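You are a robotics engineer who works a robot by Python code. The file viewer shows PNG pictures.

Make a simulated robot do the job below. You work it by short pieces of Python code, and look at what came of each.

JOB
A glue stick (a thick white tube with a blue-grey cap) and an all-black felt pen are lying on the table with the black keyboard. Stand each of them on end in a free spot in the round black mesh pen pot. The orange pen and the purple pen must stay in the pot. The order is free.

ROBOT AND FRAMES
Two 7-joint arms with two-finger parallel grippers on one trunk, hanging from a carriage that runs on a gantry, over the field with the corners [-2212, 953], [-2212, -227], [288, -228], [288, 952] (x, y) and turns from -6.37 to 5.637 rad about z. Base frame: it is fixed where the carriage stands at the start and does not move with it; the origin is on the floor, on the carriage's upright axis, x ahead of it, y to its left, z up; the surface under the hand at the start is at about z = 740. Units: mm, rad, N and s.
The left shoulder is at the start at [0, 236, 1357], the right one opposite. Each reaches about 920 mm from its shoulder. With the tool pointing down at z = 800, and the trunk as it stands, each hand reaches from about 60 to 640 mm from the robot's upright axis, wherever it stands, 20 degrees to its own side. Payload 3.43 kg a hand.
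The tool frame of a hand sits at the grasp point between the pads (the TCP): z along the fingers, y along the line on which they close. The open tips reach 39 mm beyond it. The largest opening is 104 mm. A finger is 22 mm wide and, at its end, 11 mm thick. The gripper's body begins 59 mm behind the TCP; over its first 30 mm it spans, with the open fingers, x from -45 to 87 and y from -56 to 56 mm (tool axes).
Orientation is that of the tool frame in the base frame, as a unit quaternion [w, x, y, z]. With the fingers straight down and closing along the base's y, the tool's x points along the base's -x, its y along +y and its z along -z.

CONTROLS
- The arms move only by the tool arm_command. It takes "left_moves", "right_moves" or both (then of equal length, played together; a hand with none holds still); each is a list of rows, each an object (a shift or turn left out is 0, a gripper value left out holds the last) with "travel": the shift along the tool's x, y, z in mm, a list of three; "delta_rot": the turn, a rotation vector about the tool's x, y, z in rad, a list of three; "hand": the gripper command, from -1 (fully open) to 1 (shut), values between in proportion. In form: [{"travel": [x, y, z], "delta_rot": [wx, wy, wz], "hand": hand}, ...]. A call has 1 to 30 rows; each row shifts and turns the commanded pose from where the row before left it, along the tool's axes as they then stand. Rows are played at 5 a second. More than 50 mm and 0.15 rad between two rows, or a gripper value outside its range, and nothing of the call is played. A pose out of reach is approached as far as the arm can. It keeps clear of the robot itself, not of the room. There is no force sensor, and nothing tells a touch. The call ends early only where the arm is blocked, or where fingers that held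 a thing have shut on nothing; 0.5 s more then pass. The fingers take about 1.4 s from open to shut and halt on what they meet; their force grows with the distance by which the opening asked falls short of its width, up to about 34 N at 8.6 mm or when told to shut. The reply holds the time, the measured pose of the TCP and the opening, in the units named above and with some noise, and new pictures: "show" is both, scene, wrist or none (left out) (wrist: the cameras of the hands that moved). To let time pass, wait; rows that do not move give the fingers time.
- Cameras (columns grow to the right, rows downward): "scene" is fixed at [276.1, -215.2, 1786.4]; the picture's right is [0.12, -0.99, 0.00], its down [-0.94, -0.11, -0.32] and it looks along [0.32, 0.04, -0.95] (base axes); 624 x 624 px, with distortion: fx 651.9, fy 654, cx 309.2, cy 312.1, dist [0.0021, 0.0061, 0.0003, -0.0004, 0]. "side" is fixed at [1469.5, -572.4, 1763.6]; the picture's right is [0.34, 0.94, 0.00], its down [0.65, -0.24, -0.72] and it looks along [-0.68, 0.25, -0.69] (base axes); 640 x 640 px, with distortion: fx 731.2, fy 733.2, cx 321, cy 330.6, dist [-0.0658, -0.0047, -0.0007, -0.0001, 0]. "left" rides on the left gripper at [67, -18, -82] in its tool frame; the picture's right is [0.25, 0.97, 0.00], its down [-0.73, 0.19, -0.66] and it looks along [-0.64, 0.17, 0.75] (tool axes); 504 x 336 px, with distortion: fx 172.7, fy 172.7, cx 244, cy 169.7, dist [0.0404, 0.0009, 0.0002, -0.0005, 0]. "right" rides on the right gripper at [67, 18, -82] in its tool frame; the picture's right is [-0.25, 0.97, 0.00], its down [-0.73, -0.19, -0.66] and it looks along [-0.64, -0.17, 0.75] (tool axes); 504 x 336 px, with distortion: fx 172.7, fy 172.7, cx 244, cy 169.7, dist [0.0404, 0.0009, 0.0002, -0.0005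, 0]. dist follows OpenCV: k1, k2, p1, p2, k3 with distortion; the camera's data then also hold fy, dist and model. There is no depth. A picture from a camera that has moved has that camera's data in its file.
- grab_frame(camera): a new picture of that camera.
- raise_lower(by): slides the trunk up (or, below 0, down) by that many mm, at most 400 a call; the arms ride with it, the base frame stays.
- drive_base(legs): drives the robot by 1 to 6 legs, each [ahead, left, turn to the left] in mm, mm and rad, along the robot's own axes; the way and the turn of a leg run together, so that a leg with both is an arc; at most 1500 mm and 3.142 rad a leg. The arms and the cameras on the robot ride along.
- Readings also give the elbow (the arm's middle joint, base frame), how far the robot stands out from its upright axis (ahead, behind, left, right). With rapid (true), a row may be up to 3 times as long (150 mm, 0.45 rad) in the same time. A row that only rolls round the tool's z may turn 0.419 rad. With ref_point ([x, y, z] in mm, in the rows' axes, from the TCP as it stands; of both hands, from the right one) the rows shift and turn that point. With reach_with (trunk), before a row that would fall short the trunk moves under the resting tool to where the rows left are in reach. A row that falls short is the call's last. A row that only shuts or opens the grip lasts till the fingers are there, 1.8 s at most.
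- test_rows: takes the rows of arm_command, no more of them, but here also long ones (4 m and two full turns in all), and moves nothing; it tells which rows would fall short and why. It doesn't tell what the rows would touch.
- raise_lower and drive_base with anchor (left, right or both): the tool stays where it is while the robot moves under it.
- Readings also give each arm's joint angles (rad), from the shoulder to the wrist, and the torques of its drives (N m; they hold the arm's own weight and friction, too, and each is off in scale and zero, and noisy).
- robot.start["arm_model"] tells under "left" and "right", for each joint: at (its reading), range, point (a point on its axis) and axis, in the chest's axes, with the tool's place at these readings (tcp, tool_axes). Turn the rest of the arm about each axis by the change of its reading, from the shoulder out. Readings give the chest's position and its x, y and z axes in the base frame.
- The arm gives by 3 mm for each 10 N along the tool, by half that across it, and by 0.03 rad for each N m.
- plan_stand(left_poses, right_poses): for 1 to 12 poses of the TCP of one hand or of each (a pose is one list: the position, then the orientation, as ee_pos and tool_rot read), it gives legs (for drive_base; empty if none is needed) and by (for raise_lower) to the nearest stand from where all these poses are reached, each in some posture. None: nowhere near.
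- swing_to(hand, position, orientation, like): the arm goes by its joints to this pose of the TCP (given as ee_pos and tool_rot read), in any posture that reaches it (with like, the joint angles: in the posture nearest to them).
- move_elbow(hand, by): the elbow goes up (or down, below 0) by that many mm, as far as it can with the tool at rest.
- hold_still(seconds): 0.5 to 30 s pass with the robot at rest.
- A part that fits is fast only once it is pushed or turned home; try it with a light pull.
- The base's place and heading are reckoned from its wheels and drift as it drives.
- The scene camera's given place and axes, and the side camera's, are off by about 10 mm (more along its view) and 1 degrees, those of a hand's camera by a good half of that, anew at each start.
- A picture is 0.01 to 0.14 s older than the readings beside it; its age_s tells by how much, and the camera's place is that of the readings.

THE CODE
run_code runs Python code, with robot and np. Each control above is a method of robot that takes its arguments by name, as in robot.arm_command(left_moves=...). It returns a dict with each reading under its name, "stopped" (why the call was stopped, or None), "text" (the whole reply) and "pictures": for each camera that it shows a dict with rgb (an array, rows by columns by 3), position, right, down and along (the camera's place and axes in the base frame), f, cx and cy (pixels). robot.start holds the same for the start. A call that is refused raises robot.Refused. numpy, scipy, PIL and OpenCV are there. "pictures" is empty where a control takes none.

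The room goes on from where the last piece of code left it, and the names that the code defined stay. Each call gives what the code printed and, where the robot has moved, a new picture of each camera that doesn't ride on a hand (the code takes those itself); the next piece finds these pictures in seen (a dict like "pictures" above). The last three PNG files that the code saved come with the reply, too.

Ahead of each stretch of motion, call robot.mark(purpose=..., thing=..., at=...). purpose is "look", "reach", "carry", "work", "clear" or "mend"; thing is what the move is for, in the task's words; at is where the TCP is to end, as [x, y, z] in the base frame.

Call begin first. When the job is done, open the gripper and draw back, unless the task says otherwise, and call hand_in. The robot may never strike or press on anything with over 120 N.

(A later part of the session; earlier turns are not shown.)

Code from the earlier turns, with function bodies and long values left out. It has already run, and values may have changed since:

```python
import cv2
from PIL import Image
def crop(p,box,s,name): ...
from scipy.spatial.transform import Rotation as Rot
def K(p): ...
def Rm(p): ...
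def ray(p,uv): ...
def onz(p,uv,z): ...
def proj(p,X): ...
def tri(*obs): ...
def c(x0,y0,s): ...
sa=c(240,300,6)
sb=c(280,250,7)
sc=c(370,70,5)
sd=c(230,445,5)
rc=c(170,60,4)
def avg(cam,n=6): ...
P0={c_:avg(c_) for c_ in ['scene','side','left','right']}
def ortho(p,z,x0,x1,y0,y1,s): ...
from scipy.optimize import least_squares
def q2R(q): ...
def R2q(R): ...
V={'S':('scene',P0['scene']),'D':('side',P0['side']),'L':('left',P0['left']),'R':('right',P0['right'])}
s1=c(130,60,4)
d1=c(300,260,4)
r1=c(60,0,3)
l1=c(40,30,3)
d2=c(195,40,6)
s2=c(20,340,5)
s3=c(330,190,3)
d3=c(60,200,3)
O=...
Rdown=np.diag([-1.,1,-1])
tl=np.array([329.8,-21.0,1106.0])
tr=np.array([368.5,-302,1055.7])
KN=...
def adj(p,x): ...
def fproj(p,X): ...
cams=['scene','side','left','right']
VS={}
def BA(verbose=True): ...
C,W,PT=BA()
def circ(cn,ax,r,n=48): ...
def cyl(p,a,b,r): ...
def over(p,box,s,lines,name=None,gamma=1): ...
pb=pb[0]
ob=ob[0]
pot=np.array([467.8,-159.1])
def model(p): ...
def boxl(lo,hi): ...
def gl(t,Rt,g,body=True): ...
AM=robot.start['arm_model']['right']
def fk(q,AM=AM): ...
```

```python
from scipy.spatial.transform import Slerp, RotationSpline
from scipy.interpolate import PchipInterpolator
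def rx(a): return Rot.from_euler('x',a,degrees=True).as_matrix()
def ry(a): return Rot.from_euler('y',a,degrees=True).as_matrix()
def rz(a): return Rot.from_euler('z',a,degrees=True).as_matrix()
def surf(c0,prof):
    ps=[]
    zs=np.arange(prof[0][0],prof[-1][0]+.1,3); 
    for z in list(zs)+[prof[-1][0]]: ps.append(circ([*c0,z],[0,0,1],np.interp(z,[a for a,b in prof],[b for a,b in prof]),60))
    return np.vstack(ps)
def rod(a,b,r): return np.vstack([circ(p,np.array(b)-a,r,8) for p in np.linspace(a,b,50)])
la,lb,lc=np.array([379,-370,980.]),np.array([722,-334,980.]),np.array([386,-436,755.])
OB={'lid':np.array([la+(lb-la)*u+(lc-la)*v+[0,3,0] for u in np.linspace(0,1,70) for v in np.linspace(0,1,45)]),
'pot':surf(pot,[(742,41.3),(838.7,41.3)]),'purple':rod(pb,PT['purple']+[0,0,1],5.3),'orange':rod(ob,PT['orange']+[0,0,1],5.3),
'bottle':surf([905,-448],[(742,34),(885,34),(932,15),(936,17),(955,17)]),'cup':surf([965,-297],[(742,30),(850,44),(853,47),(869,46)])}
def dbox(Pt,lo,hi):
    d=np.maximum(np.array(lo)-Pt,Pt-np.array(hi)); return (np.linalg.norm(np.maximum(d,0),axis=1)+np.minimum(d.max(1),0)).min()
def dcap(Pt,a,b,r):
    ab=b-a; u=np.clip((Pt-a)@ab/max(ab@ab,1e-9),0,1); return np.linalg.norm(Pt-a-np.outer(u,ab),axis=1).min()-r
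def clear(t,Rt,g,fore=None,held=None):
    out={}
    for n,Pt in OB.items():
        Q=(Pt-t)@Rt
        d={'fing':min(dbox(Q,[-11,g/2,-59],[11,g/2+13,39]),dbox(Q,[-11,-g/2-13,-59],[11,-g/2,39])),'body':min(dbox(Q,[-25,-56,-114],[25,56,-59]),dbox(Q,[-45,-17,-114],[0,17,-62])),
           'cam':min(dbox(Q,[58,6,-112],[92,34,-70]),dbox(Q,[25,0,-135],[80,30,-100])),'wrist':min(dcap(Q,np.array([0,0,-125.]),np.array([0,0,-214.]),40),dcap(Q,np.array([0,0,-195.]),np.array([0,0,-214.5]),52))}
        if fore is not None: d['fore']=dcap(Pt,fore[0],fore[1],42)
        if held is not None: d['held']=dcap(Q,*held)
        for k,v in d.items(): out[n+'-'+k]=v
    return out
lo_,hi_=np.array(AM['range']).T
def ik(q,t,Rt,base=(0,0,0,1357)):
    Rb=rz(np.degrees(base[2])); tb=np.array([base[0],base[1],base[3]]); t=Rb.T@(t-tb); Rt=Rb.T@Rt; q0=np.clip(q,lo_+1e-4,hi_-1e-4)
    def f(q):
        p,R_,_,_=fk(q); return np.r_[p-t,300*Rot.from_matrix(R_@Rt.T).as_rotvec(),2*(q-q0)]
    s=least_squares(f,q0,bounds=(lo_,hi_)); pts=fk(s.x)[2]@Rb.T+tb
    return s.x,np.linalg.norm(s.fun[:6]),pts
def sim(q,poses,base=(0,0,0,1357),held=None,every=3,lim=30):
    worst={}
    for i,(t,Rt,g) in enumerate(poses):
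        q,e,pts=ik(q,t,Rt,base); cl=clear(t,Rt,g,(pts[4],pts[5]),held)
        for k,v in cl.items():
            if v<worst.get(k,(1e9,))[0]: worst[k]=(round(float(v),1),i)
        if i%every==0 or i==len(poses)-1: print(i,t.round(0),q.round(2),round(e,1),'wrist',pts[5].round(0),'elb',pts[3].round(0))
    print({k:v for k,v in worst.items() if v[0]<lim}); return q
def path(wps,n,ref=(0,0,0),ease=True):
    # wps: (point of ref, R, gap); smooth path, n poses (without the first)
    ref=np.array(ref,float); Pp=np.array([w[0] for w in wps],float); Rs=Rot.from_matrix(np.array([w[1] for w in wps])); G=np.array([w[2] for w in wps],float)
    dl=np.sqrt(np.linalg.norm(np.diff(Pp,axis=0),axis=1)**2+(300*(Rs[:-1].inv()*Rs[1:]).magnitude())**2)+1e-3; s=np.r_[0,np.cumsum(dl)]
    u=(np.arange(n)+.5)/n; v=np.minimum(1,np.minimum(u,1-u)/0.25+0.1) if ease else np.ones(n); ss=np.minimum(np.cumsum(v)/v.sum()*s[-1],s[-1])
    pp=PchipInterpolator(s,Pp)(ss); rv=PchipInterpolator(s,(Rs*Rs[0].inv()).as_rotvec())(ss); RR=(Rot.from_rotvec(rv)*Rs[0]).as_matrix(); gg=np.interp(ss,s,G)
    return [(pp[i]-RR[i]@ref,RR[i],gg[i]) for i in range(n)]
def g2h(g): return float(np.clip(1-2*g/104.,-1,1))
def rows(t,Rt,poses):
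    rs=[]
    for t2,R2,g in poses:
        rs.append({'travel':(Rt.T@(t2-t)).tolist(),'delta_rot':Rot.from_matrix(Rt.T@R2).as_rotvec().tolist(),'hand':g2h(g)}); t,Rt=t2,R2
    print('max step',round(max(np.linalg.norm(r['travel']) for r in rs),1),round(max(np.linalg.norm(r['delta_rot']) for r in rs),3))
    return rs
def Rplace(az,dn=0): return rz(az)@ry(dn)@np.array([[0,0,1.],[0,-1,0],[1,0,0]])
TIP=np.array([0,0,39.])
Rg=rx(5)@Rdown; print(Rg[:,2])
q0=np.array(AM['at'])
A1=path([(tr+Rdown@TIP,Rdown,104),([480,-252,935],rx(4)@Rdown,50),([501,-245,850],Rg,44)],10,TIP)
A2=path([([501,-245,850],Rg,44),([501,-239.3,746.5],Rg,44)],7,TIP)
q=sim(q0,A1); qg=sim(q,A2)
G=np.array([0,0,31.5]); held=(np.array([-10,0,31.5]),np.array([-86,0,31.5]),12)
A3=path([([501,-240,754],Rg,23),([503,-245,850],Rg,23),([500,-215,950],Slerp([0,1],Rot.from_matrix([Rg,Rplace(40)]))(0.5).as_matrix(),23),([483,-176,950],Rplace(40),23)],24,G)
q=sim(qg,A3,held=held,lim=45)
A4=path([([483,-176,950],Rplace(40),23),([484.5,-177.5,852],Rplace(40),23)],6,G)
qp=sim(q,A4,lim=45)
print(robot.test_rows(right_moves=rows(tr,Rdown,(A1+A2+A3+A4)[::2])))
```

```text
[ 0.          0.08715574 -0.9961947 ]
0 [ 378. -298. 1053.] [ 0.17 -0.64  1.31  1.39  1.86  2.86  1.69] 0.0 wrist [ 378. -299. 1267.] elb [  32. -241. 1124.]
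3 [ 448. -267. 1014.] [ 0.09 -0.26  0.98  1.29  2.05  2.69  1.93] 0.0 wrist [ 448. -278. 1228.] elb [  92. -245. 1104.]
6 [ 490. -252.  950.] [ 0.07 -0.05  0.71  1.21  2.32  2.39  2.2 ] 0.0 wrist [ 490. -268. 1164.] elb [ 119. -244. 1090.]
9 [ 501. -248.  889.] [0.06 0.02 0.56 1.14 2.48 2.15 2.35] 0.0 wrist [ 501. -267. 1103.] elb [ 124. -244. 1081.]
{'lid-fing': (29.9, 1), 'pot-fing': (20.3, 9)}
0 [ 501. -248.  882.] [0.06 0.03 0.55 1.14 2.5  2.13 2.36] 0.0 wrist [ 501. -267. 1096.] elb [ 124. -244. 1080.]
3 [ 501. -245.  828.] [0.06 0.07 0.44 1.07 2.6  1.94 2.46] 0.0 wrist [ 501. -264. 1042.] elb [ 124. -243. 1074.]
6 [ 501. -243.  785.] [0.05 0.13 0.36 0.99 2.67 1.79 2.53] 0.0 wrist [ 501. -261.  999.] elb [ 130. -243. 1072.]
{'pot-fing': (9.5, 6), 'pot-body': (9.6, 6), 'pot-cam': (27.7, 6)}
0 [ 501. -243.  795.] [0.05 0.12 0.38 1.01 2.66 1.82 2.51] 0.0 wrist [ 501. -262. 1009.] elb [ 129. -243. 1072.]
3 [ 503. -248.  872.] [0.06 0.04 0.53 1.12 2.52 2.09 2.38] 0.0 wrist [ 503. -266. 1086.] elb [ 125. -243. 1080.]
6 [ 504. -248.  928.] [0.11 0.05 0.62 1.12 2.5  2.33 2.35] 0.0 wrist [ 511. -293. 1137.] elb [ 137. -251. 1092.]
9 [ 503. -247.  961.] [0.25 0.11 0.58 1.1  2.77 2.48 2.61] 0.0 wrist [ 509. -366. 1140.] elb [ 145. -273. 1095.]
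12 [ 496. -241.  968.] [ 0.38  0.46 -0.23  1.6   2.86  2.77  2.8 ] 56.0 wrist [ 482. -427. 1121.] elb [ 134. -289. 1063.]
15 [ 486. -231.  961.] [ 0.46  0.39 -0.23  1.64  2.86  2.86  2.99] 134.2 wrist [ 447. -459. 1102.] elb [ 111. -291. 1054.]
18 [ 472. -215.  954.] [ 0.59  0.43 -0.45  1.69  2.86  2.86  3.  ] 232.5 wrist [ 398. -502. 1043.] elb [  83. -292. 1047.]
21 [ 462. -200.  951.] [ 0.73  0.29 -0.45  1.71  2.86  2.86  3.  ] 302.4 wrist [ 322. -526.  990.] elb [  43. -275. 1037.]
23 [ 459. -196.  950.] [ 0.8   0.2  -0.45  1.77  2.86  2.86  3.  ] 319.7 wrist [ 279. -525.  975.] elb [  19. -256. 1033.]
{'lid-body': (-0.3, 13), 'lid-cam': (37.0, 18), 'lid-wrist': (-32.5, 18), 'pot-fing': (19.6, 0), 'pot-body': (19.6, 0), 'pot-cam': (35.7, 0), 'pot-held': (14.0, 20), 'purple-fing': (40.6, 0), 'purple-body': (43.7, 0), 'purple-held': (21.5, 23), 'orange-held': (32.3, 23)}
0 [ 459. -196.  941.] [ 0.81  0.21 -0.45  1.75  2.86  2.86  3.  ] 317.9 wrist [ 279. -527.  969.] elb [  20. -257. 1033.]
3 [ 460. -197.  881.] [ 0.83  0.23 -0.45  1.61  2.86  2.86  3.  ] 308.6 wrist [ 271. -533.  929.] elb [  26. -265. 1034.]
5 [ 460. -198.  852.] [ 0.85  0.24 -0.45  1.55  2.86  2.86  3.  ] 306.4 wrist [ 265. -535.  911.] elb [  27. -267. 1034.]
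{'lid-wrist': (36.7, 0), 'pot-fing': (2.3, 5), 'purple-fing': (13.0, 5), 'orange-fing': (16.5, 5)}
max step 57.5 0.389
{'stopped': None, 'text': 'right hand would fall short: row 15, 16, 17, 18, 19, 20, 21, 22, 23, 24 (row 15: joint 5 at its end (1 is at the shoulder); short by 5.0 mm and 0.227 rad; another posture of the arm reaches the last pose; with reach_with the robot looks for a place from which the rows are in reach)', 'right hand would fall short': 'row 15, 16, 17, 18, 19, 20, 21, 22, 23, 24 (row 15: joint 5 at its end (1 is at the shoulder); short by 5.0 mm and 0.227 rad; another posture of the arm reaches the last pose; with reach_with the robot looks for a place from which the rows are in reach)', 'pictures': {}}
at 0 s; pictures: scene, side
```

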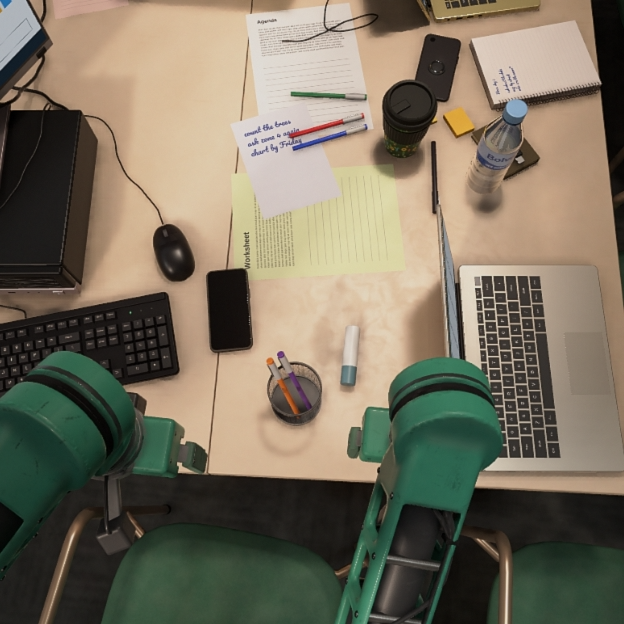

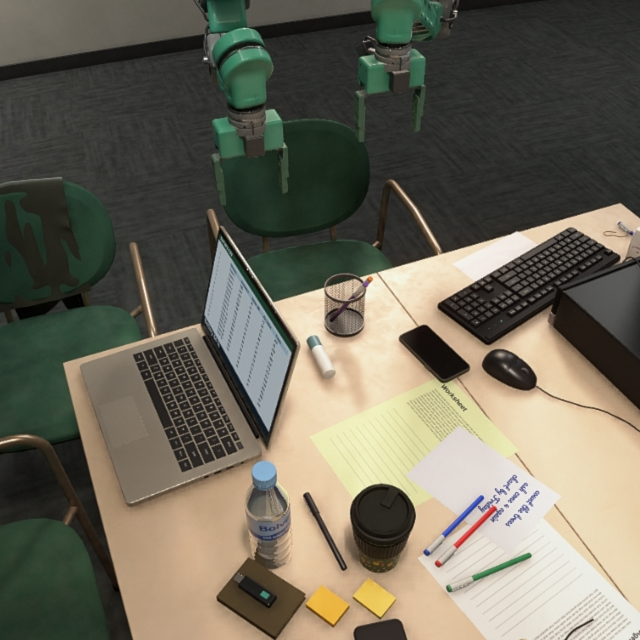

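```python
CH=np.array([0,0,1357.])
def ikn(q,t,Rt,base=(0,0,0,1357)):
    for _ in range(3): q,e,pts=ik(q,t,Rt,base)
    return q,e,pts
for az in(15,25,30,40):
  for z in(950,852):
    Rp=Rplace(az); t=np.array([483,-176,z])-Rp@G
    for seed in([.3,-.3,.5,1,2.6,-1.3,1],[.3,-.8,.5,1.6,2.6,-1.3,1],[.3,-.3,.5,1,-1.5,1.3,-2]):
        q,e,pts=ikn(np.array(seed),t,Rp); print(az,z,q.round(2),round(e,1),pts[3].round(0),pts[5].round(0))
Rp=Rplace(35); tP=np.array([483,-176,950])-Rp@G
qa,_,_=ikn(qg,np.array([503,-248,900.]),Rg); qb,_,_=ikn(np.array([.3,-.5,.5,1.4,2.6,-1.3,1]),tP,Rp)
J=[(fk(qa+(qb-qa)*u)[0]+CH,Rot.from_matrix(fk(qa+(qb-qa)*u)[1]).as_matrix(),23) for u in np.linspace(0,1,22)]
sim(qa,J,held=held,lim=60)
print(robot.test_rows(right_moves=rows(tr,Rdown,[A1[4],A1[-1],A2[-1]]+J)))
```

```text
15 950 [ 0.02 -0.85  0.7   1.46  2.42 -0.44  0.9 ] 0.0 [-108. -234. 1085.] [ 245. -240.  950.]
15 950 [ 0.02 -0.8   0.61  1.51  2.39 -0.43  0.93] 0.0 [-110. -234. 1079.] [ 245. -240.  950.]
15 950 [ 0.02 -0.73  0.47  1.6  -1.01  0.41 -2.37] 0.0 [-113. -234. 1071.] [ 245. -240.  950.]
15 852 [ 0.02 -0.62  0.53  1.17  2.76 -0.64  0.64] 0.0 [ -70. -235. 1061.] [ 245. -240.  852.]
15 852 [ 0.02 -0.56  0.41  1.26  2.74 -0.62  0.66] 0.0 [ -74. -235. 1055.] [ 245. -240.  852.]
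15 852 [ 0.02 -0.57  0.42  1.25 -0.72  0.63 -2.81] 0.0 [ -74. -235. 1055.] [ 245. -240.  852.]
25 950 [ 0.17 -0.83  0.77  1.36  2.13 -0.76  1.33] 0.0 [ -89. -221. 1084.] [ 260. -280.  950.]
25 950 [ 0.17 -0.77  0.67  1.44  2.1  -0.75  1.36] 0.0 [ -92. -220. 1077.] [ 260. -280.  950.]
25 950 [ 0.17 -0.73  0.59  1.49 -1.45  0.74 -2.15] 0.0 [ -93. -220. 1071.] [ 260. -280.  950.]
25 852 [ 0.17 -0.58  0.56  1.1   2.39 -0.88  1.06] 0.0 [ -52. -227. 1059.] [ 260. -280.  852.]
25 852 [ 0.17 -0.52  0.43  1.2   2.37 -0.86  1.08] 0.0 [ -57. -226. 1052.] [ 260. -280.  852.]
25 852 [ 0.17 -0.52  0.44  1.19 -1.23  0.86 -2.51] 0.0 [ -56. -226. 1053.] [ 260. -280.  852.]
30 950 [ 0.23 -0.78  0.77  1.33  2.07 -0.92  1.45] 0.0 [ -76. -218. 1080.] [ 270. -299.  950.]
30 950 [ 0.23 -0.72  0.65  1.41  2.05 -0.91  1.48] 0.0 [ -79. -217. 1072.] [ 270. -299.  950.]
30 950 [ 0.23 -0.7   0.6   1.45 -1.58  0.91 -2.13] 0.0 [ -80. -217. 1069.] [ 270. -299.  950.]
30 852 [ 0.23 -0.54  0.57  1.06  2.3  -1.01  1.2 ] 0.0 [ -39. -227. 1058.] [ 270. -299.  852.]
30 852 [ 0.23 -0.48  0.43  1.17  2.27 -1.    1.22] 0.0 [ -44. -226. 1050.] [ 270. -299.  852.]
30 852 [ 0.23 -0.49  0.45  1.16 -1.4   1.   -2.46] 0.0 [ -43. -226. 1051.] [ 270. -299.  852.]
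40 950 [ 0.32 -0.66  0.74  1.26  2.04 -1.22  1.64] 0.0 [ -46. -221. 1071.] [ 295. -334.  950.]
40 950 [ 0.32 -0.6   0.62  1.35  2.03 -1.21  1.67] 0.0 [ -48. -220. 1063.] [ 295. -334.  950.]
40 950 [ 0.32 -0.59  0.61  1.36 -1.78  1.21 -2.14] 0.0 [ -48. -220. 1062.] [ 295. -334.  950.]
40 852 [ 0.32 -0.43  0.56  0.98  2.19 -1.28  1.39] 0.0 [  -9. -233. 1054.] [ 295. -334.  852.]
40 852 [ 0.32 -0.37  0.41  1.09  2.18 -1.27  1.42] 0.0 [ -14. -231. 1046.] [ 295. -334.  852.]
40 852 [ 0.32 -0.38  0.44  1.07 -1.67  1.27 -2.43] 0.0 [ -13. -232. 1048.] [ 295. -334.  852.]
0 [ 503. -248.  900.] [0.06 0.01 0.6  1.13 2.47 2.18 2.33] 0.0 wrist [ 503. -267. 1114.] elb [ 126. -244. 1085.]
3 [ 527. -330.  880.] [ 0.09 -0.06  0.55  1.21  2.4   1.73  2.22] 0.0 wrist [ 477. -280. 1082.] elb [ 100. -245. 1071.]
6 [ 551. -387.  892.] [ 0.12 -0.13  0.5   1.28  2.34  1.27  2.1 ] 0.0 wrist [ 448. -292. 1053.] elb [  72. -245. 1059.]
9 [ 570. -408.  922.] [ 0.16 -0.2   0.46  1.35  2.29  0.81  1.98] 0.0 wrist [ 417. -301. 1027.] elb [  44. -243. 1052.]
12 [ 577. -390.  954.] [ 0.19 -0.29  0.44  1.4   2.28  0.35  1.82] 0.0 wrist [ 385. -309. 1003.] elb [  15. -239. 1048.]
15 [ 564. -339.  974.] [ 0.22 -0.49  0.67  1.28  2.22 -0.14  1.73] 0.0 wrist [ 351. -314.  983.] elb [ -10. -234. 1062.]
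18 [ 525. -267.  973.] [ 0.25 -0.58  0.66  1.33  2.1  -0.6   1.68] 0.0 wrist [ 316. -317.  965.] elb [ -38. -226. 1064.]
21 [ 457. -194.  950.] [ 0.28 -0.66  0.63  1.39  2.03 -1.06  1.58] 0.0 wrist [ 281. -317.  950.] elb [ -64. -217. 1067.]
{'lid-fing': (-6.5, 15), 'lid-body': (-24.8, 10), 'lid-cam': (-15.0, 6), 'lid-wrist': (-29.5, 10), 'lid-fore': (16.0, 14), 'lid-held': (-11.8, 14), 'pot-fing': (34.7, 0), 'pot-held': (19.4, 21), 'purple-held': (21.5, 21), 'orange-held': (32.3, 21)}
max step 122.9 0.176
{'stopped': None, 'text': 'every row is in reach', 'every row is in reach': '', 'pictures': {}}
at 0 s; pictures: scene, side
```

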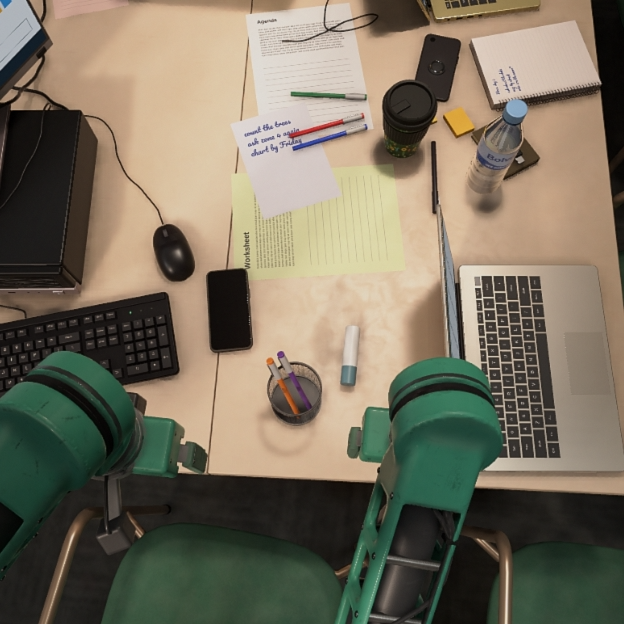

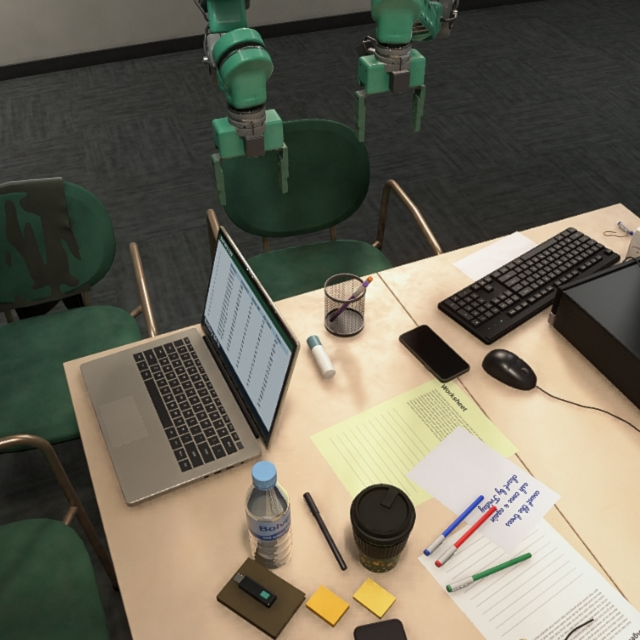

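```python
import time
def boxpts(lo,hi,st=10):
    g=np.stack(np.meshgrid(*[np.linspace(a,b,max(2,int((b-a)/st)+1)) for a,b in zip(lo,hi)]),-1).reshape(-1,3)
    return g[(np.isclose(g,lo)|np.isclose(g,hi)).any(1)]
LH=np.vstack([boxpts([-11,-66,-59],[11,-52,39]),boxpts([-45,-56,-114],[92,56,-59],14),boxpts([-48,-48,-265],[48,48,-114],16)])@Rdown.T+tl
OB['lefthand']=LH
OBfull=dict(OB)
def optpath(qa,qb,held,g,want,n=16,base=(0,0,0,1357)):
    global OB
    OB={k:v[::3] if k in('lid','pot','purple','orange') else v for k,v in OBfull.items() if k in want}
    us=np.linspace(0,1,n+1); Rb=rz(np.degrees(base[2])); tb=np.array([base[0],base[1],base[3]])
    def Q(x,us): return qa+np.outer(us,qb-qa)+sum(np.outer(np.sin((k+1)*np.pi*us),x[7*k:7*k+7]) for k in range(3))
    def f(x):
        qs=Q(x,us); r=[]; T=[]
        for u,q in zip(us,qs):
            t,R_,pts,_=fk(q); t=Rb@t+tb; R_=Rb@R_; pts=pts@Rb.T+tb; T.append(t)
            if 0<u<1:
                cl=clear(t,R_,g,(pts[4],pts[5]),held); w=min(1,.4+3*min(u,1-u))
                r+=[max(0,want[k.split('-')[0]]*w-v)*2 for k,v in cl.items()]
                r+=list(300*np.maximum(0,q-hi_+.15))+list(300*np.maximum(0,lo_+.15-q))
        T=np.array(T)
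        return np.r_[r,np.diff(T,axis=0).ravel(),2*np.diff(T,2,axis=0).ravel(),200*np.diff(qs,axis=0).ravel()]
    x0=np.zeros(21); x0[0]=-.25; x0[3]=.3
    s=least_squares(f,x0,max_nfev=25); OB=dict(OBfull)
    def F(us): return [(Rb@fk(q)[0]+tb,Rot.from_matrix(Rb@fk(q)[1]).as_matrix(),g) for q in Q(s.x,us)]
    return F
t0=time.time()
Rp=Rplace(32); tP=np.array([482,-175,950])-Rp@G
qa,_,_=ikn(qg,np.array([503,-246,870.]),Rg); qb,_,_=ikn(np.array([.3,-.5,.5,1.4,2.6,-1.3,1]),tP,Rp)
F=optpath(qa,qb,held,23,{'lid':45,'lefthand':45,'pot':35,'purple':35,'orange':35})
J=F(np.linspace(0,1,25)); print(time.time()-t0)
sim(qa,J,held=held,lim=55,every=2)
print(robot.test_rows(right_moves=rows(tr,Rdown,[A1[4],A1[-1],A2[-1]]+J))['text'])
```

```text
10.96395206451416
0 [ 503. -246.  870.] [0.06 0.04 0.53 1.11 2.52 2.08 2.39] 0.0 wrist [ 503. -265. 1084.] elb [ 125. -243. 1080.]
2 [ 514. -246.  871.] [-0.   -0.04  0.53  1.21  2.49  1.87  2.3 ] 0.0 wrist [ 480. -235. 1082.] elb [ 102. -236. 1070.]
4 [ 526. -245.  877.] [-0.06 -0.13  0.53  1.31  2.46  1.65  2.21] 0.0 wrist [ 455. -210. 1077.] elb [  77. -232. 1063.]
6 [ 535. -243.  886.] [-0.1  -0.21  0.51  1.38  2.42  1.41  2.13] 0.0 wrist [ 428. -191. 1064.] elb [  51. -231. 1056.]
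8 [ 540. -240.  894.] [-0.14 -0.28  0.49  1.45  2.37  1.16  2.04] 0.0 wrist [ 399. -180. 1045.] elb [  25. -232. 1051.]
10 [ 542. -237.  904.] [-0.15 -0.35  0.46  1.49  2.32  0.88  1.94] 0.0 wrist [ 373. -180. 1022.] elb [-1.000e+00 -2.360e+02  1.048e+03]
12 [ 541. -233.  915.] [-0.13 -0.41  0.43  1.53  2.28  0.61  1.84] 0.0 wrist [ 349. -189. 1001.] elb [ -23. -239. 1048.]
14 [ 537. -230.  928.] [-0.09 -0.46  0.42  1.54  2.26  0.33  1.72] 0.0 wrist [ 331. -205.  985.] elb [ -40. -240. 1049.]
16 [ 529. -226.  940.] [-0.03 -0.57  0.56  1.45  2.29  0.05  1.57] 0.0 wrist [ 317. -226.  973.] elb [ -51. -237. 1059.]
18 [ 518. -222.  951.] [ 0.04 -0.66  0.68  1.38  2.16 -0.23  1.6 ] 0.0 wrist [ 306. -249.  966.] elb [ -58. -233. 1068.]
20 [ 503. -215.  957.] [ 0.12 -0.68  0.67  1.38  2.1  -0.48  1.58] 0.0 wrist [ 296. -270.  961.] elb [ -64. -228. 1069.]
22 [ 482. -205.  956.] [ 0.18 -0.69  0.66  1.4   2.06 -0.72  1.55] 0.0 wrist [ 285. -289.  955.] elb [ -70. -223. 1070.]
24 [ 455. -192.  950.] [ 0.25 -0.7   0.64  1.41  2.04 -0.97  1.52] 0.0 wrist [ 273. -305.  950.] elb [ -75. -217. 1070.]
{'lid-body': (39.5, 0), 'lid-cam': (41.9, 15), 'pot-fing': (22.6, 0), 'pot-body': (45.7, 11), 'pot-held': (18.9, 23), 'purple-body': (52.1, 7), 'purple-held': (21.1, 24), 'orange-held': (31.5, 24)}
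max step 122.9 0.177
every row is in reach
at 0 s; pictures: scene, side
```

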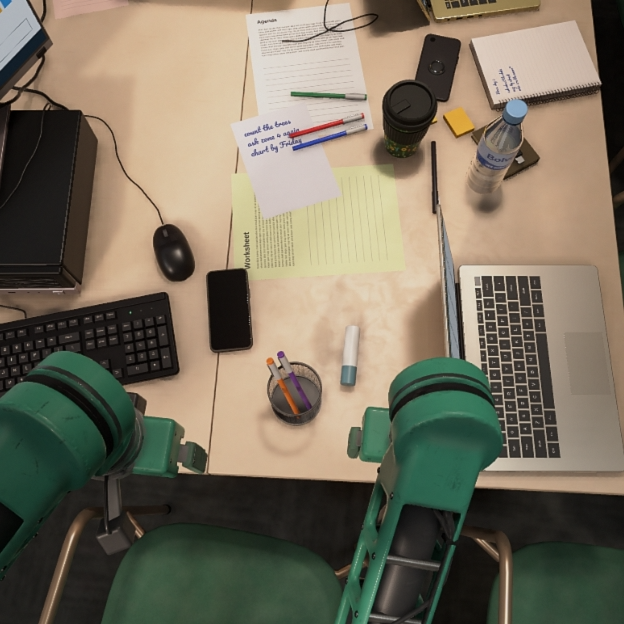

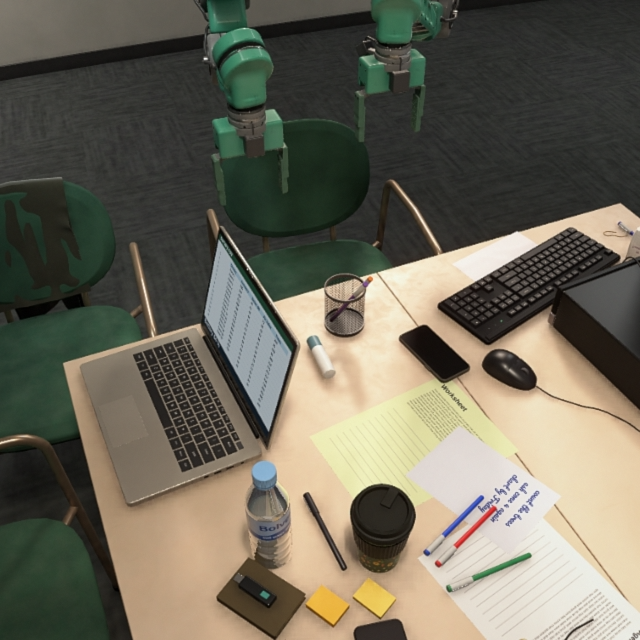

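```python
cmd=[tr.copy(),Rdown.copy()]
def go(poses,**kw):
    global last
    rs=rows(cmd[0],cmd[1],poses); r=robot.arm_command(right_moves=rs,**kw); last=r
    cmd[0],cmd[1]=poses[-1][0].copy(),poses[-1][1].copy()
    print(r['text']); print('err',(np.array(r['right_ee_pos'])-cmd[0]).round(1),np.degrees(Rot.from_matrix(q2R(r['right_tool_rot'])@cmd[1].T).as_rotvec()).round(2))
    return r
A1=path([(tr+Rdown@TIP,Rdown,104),([465,-254,955],rx(3)@Rdown,60),([501,-246,865],Rg,44),([501,-243,795],Rg,44)],13,TIP)
sim(q0,A1,every=20)
robot.mark(purpose='reach',thing='glue stick',at=[501,-243,786])
go(A1)
P1={k:avg(k,4) for k in['scene','side','right']}
def cal(p,cn): return adj(p,C[cn])
pr=cal(P1['right'],'right')
over(pr,(0,0,504,336),3,model(pr)+gl(np.array(last['right_ee_pos']),q2R(last['right_tool_rot']),last['right_finger_gap'],False),'a.png')
crop(pr,(170,0,504,250),4,'b.png')
```

```text
0 [ 376. -298. 1054.] [ 0.17 -0.66  1.32  1.39  1.85  2.86  1.69] 0.0 wrist [ 376. -299. 1268.] elb [  30. -241. 1125.]
12 [ 501. -246.  834.] [0.06 0.07 0.45 1.08 2.59 1.96 2.45] 0.0 wrist [ 501. -265. 1048.] elb [ 124. -243. 1074.]
{'pot-fing': (12.6, 12)}
max step 30.1 0.013
time_s: 3.0
left_ee_pos: [330.2, -21.0, 1106.0]
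left_tool_rot: [0.0, 0.001, 1.0, 0.0]
left_finger_gap: 104.1
left_joint angles: [-0.665, -0.606, 1.679, 0.988, 1.297, -2.862, 1.962]
left_joint torques: [1.36, 15.14, 16.02, 7.31, -0.09, 0.1, -0.26]
left_elbow: [51.0, 194.2, 1177.6]
right_ee_pos: [500.3, -245.5, 833.5]
right_tool_rot: [0.001, 0.0, 0.999, 0.044]
right_finger_gap: 45.2
right_joint angles: [0.058, -0.005, 0.628, 0.956, 2.604, 1.927, 2.461]
right_joint torques: [-0.74, 14.22, 15.09, 10.17, 0.12, 0.08, 0.04]
right_elbow: [123.6, -243.9, 1083.8]
right joints allow a turn about the tool's z of: [0.524, -5.585]
trunk travel left (down, up): [-370.0, 270.0]
robot x, y, heading: [-0.4, -3.6, 0.001]
stands out: [563.0, 162.0, 378.0, 326.0]
chest position: [0.6, -0.1, 1352.6]
chest axes: [[1.0, 0.0, 0.0001], [0.0, 1.0, 0.0], [-0.0001, 0.0, 1.0]]
err [-0.7  0.9 -0.4] [ 0.04 -0.11 -0.  ]
at 3 s; pictures: scene, side, a.png, b.png
```

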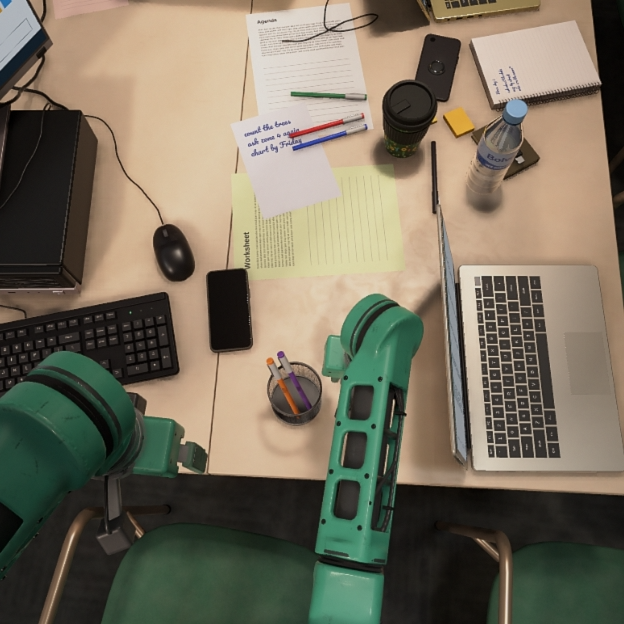

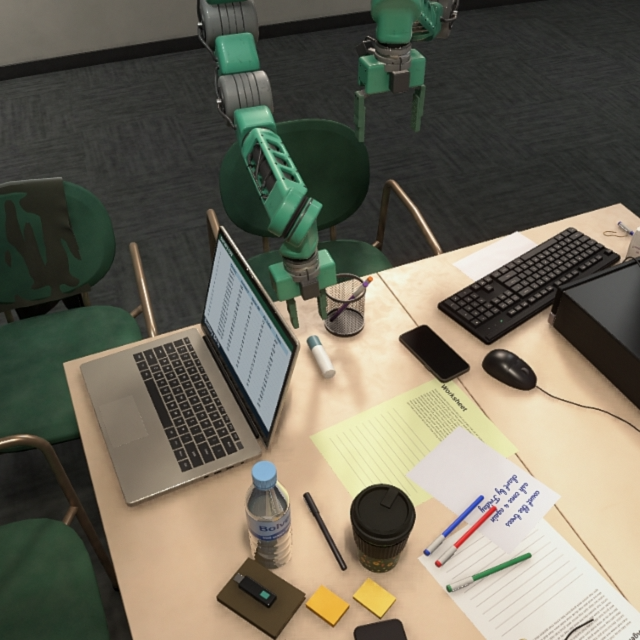

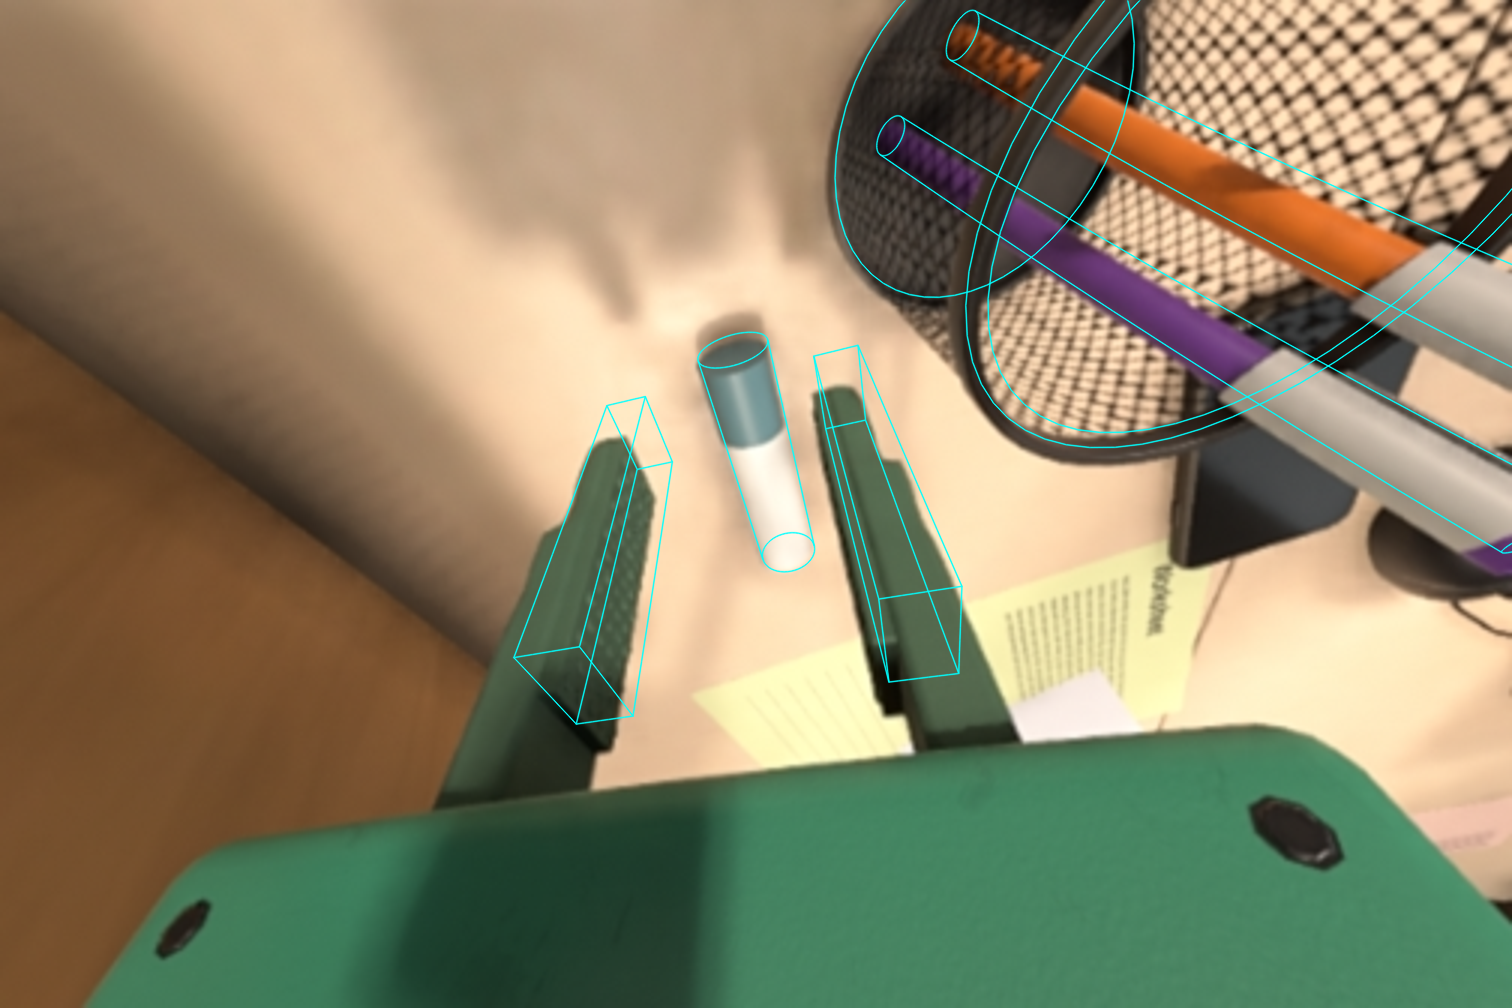

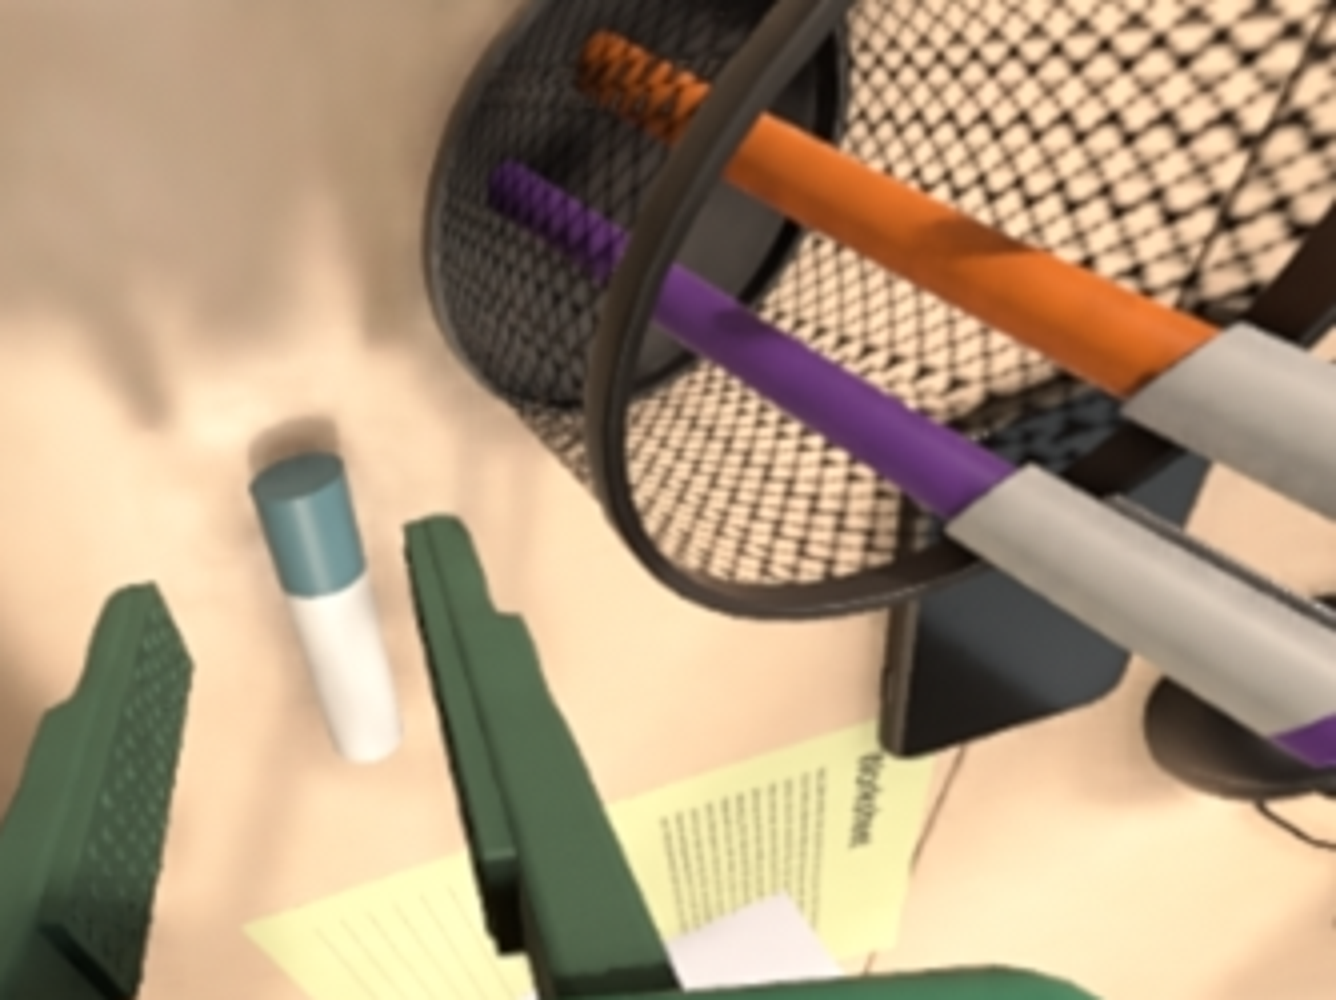

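```python
def meas(): return np.array(last['right_ee_pos']),q2R(last['right_tool_rot']),last['right_finger_gap']
t1,R1,g1=meas()
print(R1.T@(P1['right']['position']-t1), Rdown.T@(P0['right']['position']-tr))
pd=cal(P1['side'],'side')
a=over(pd,(255,235,365,355),7,gl(t1,R1,g1),gamma=.7); b=over(pd,(255,235,365,355),7,[],gamma=.7)
Image.fromarray(np.hstack([a,b])).save('a.png')
a=over(W['R'],(70,90,460,300),3,[],gamma=.6); b=over(pr,(70,90,460,300),3,[],gamma=.6)
Image.fromarray(np.vstack([a,b])).save('b.png')
```

```text
[ 66.03337267  15.83160256 -82.76070356] [ 66.3  17.6 -82.5]
at 3 s; pictures: a.png, b.png
```

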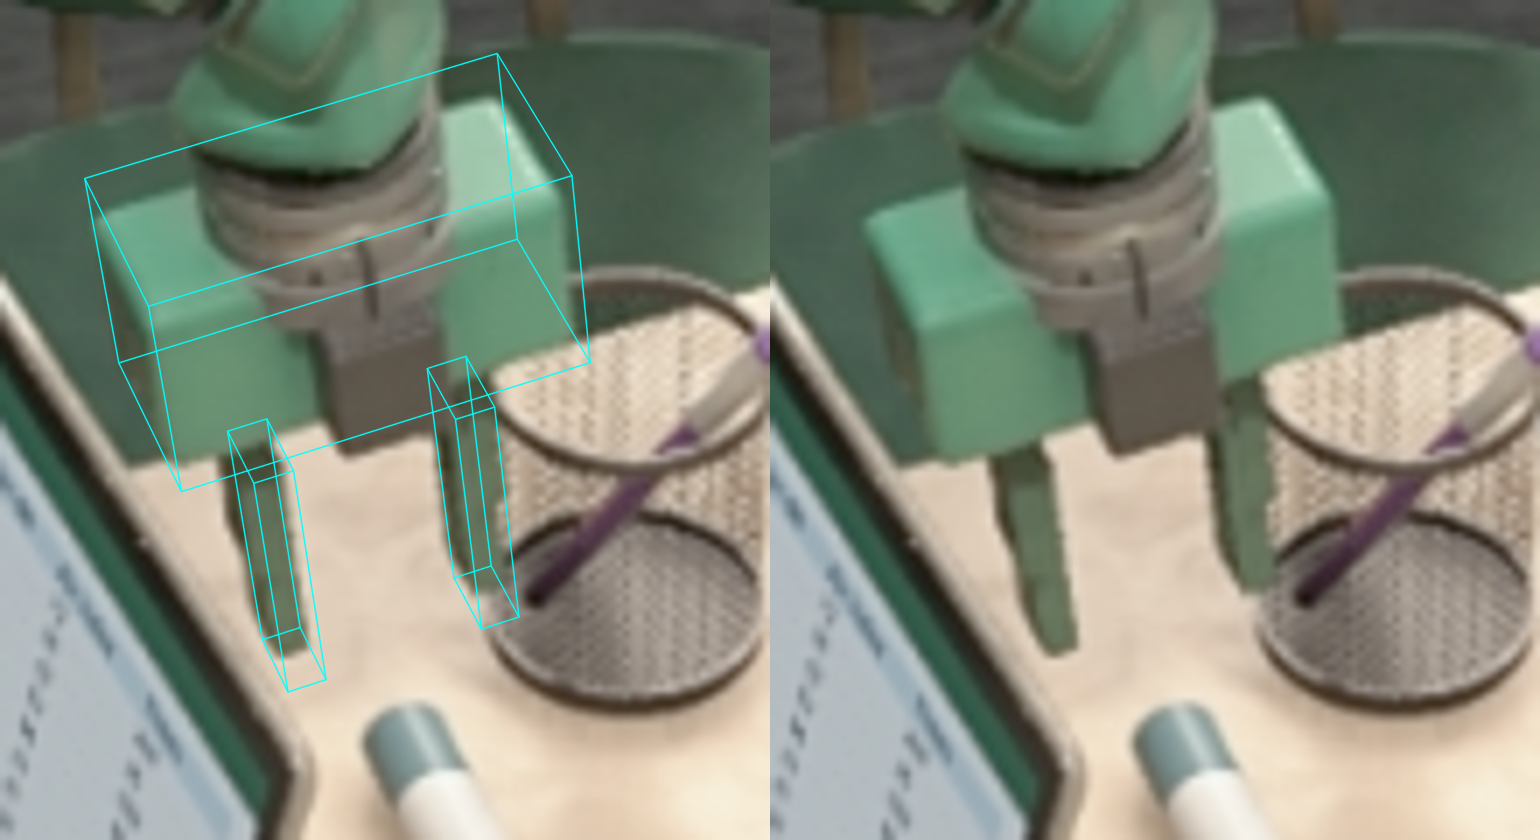

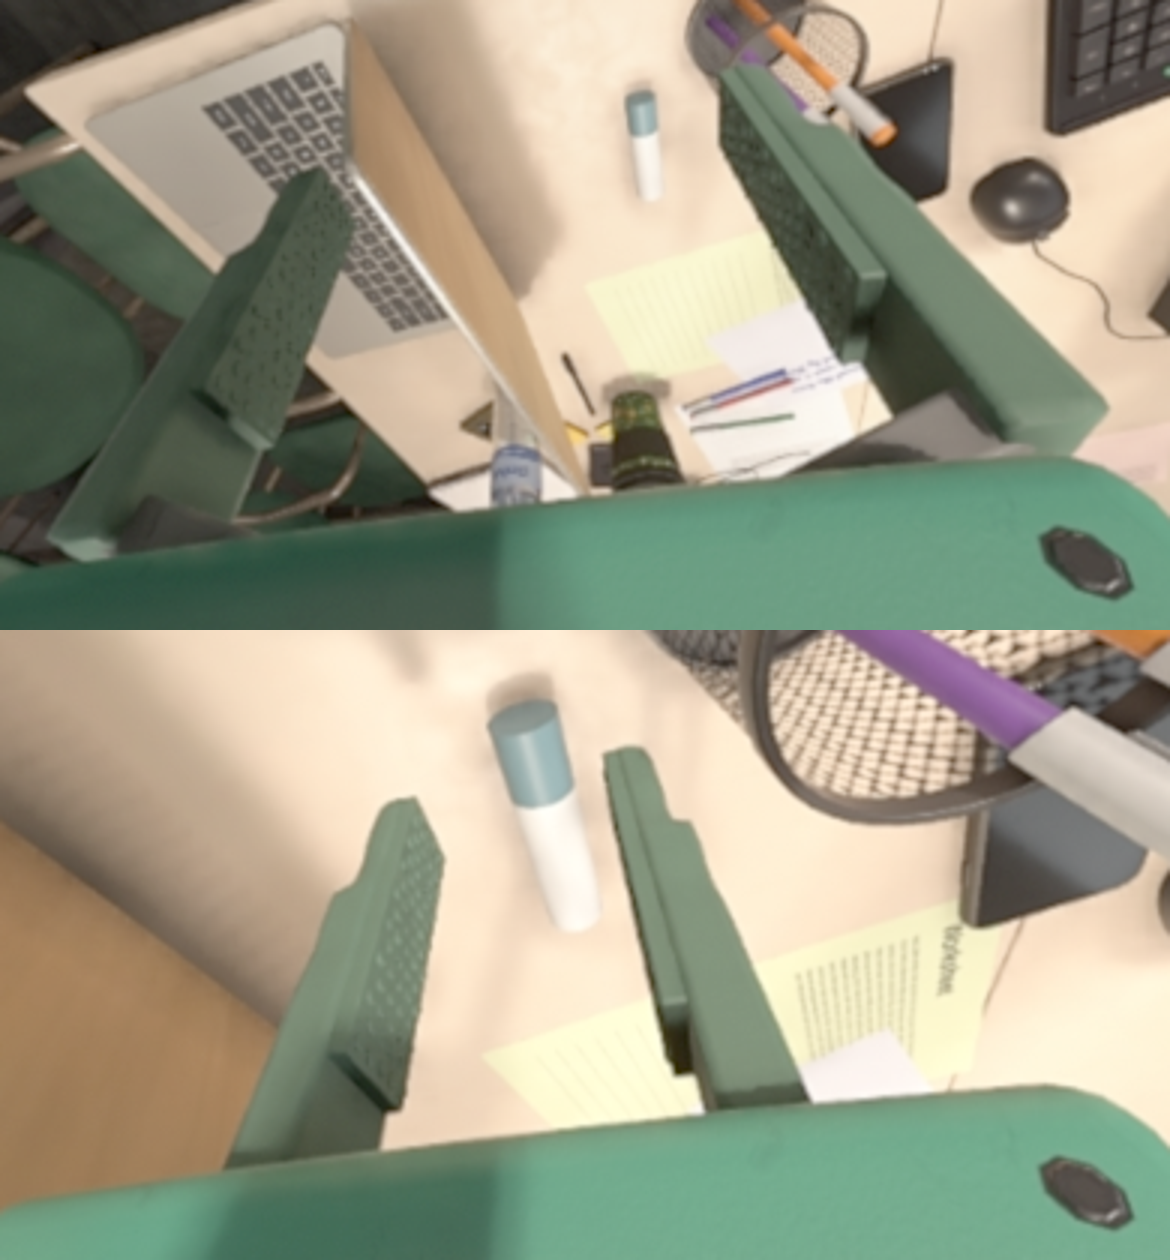

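```python
over(W['R'],(120,100,380,250),6,[],'a.png',gamma=.5); over(pr,(165,100,335,260),8,[],'b.png',gamma=.5)
```

```text
at 3 s; pictures: a.png, b.png
```

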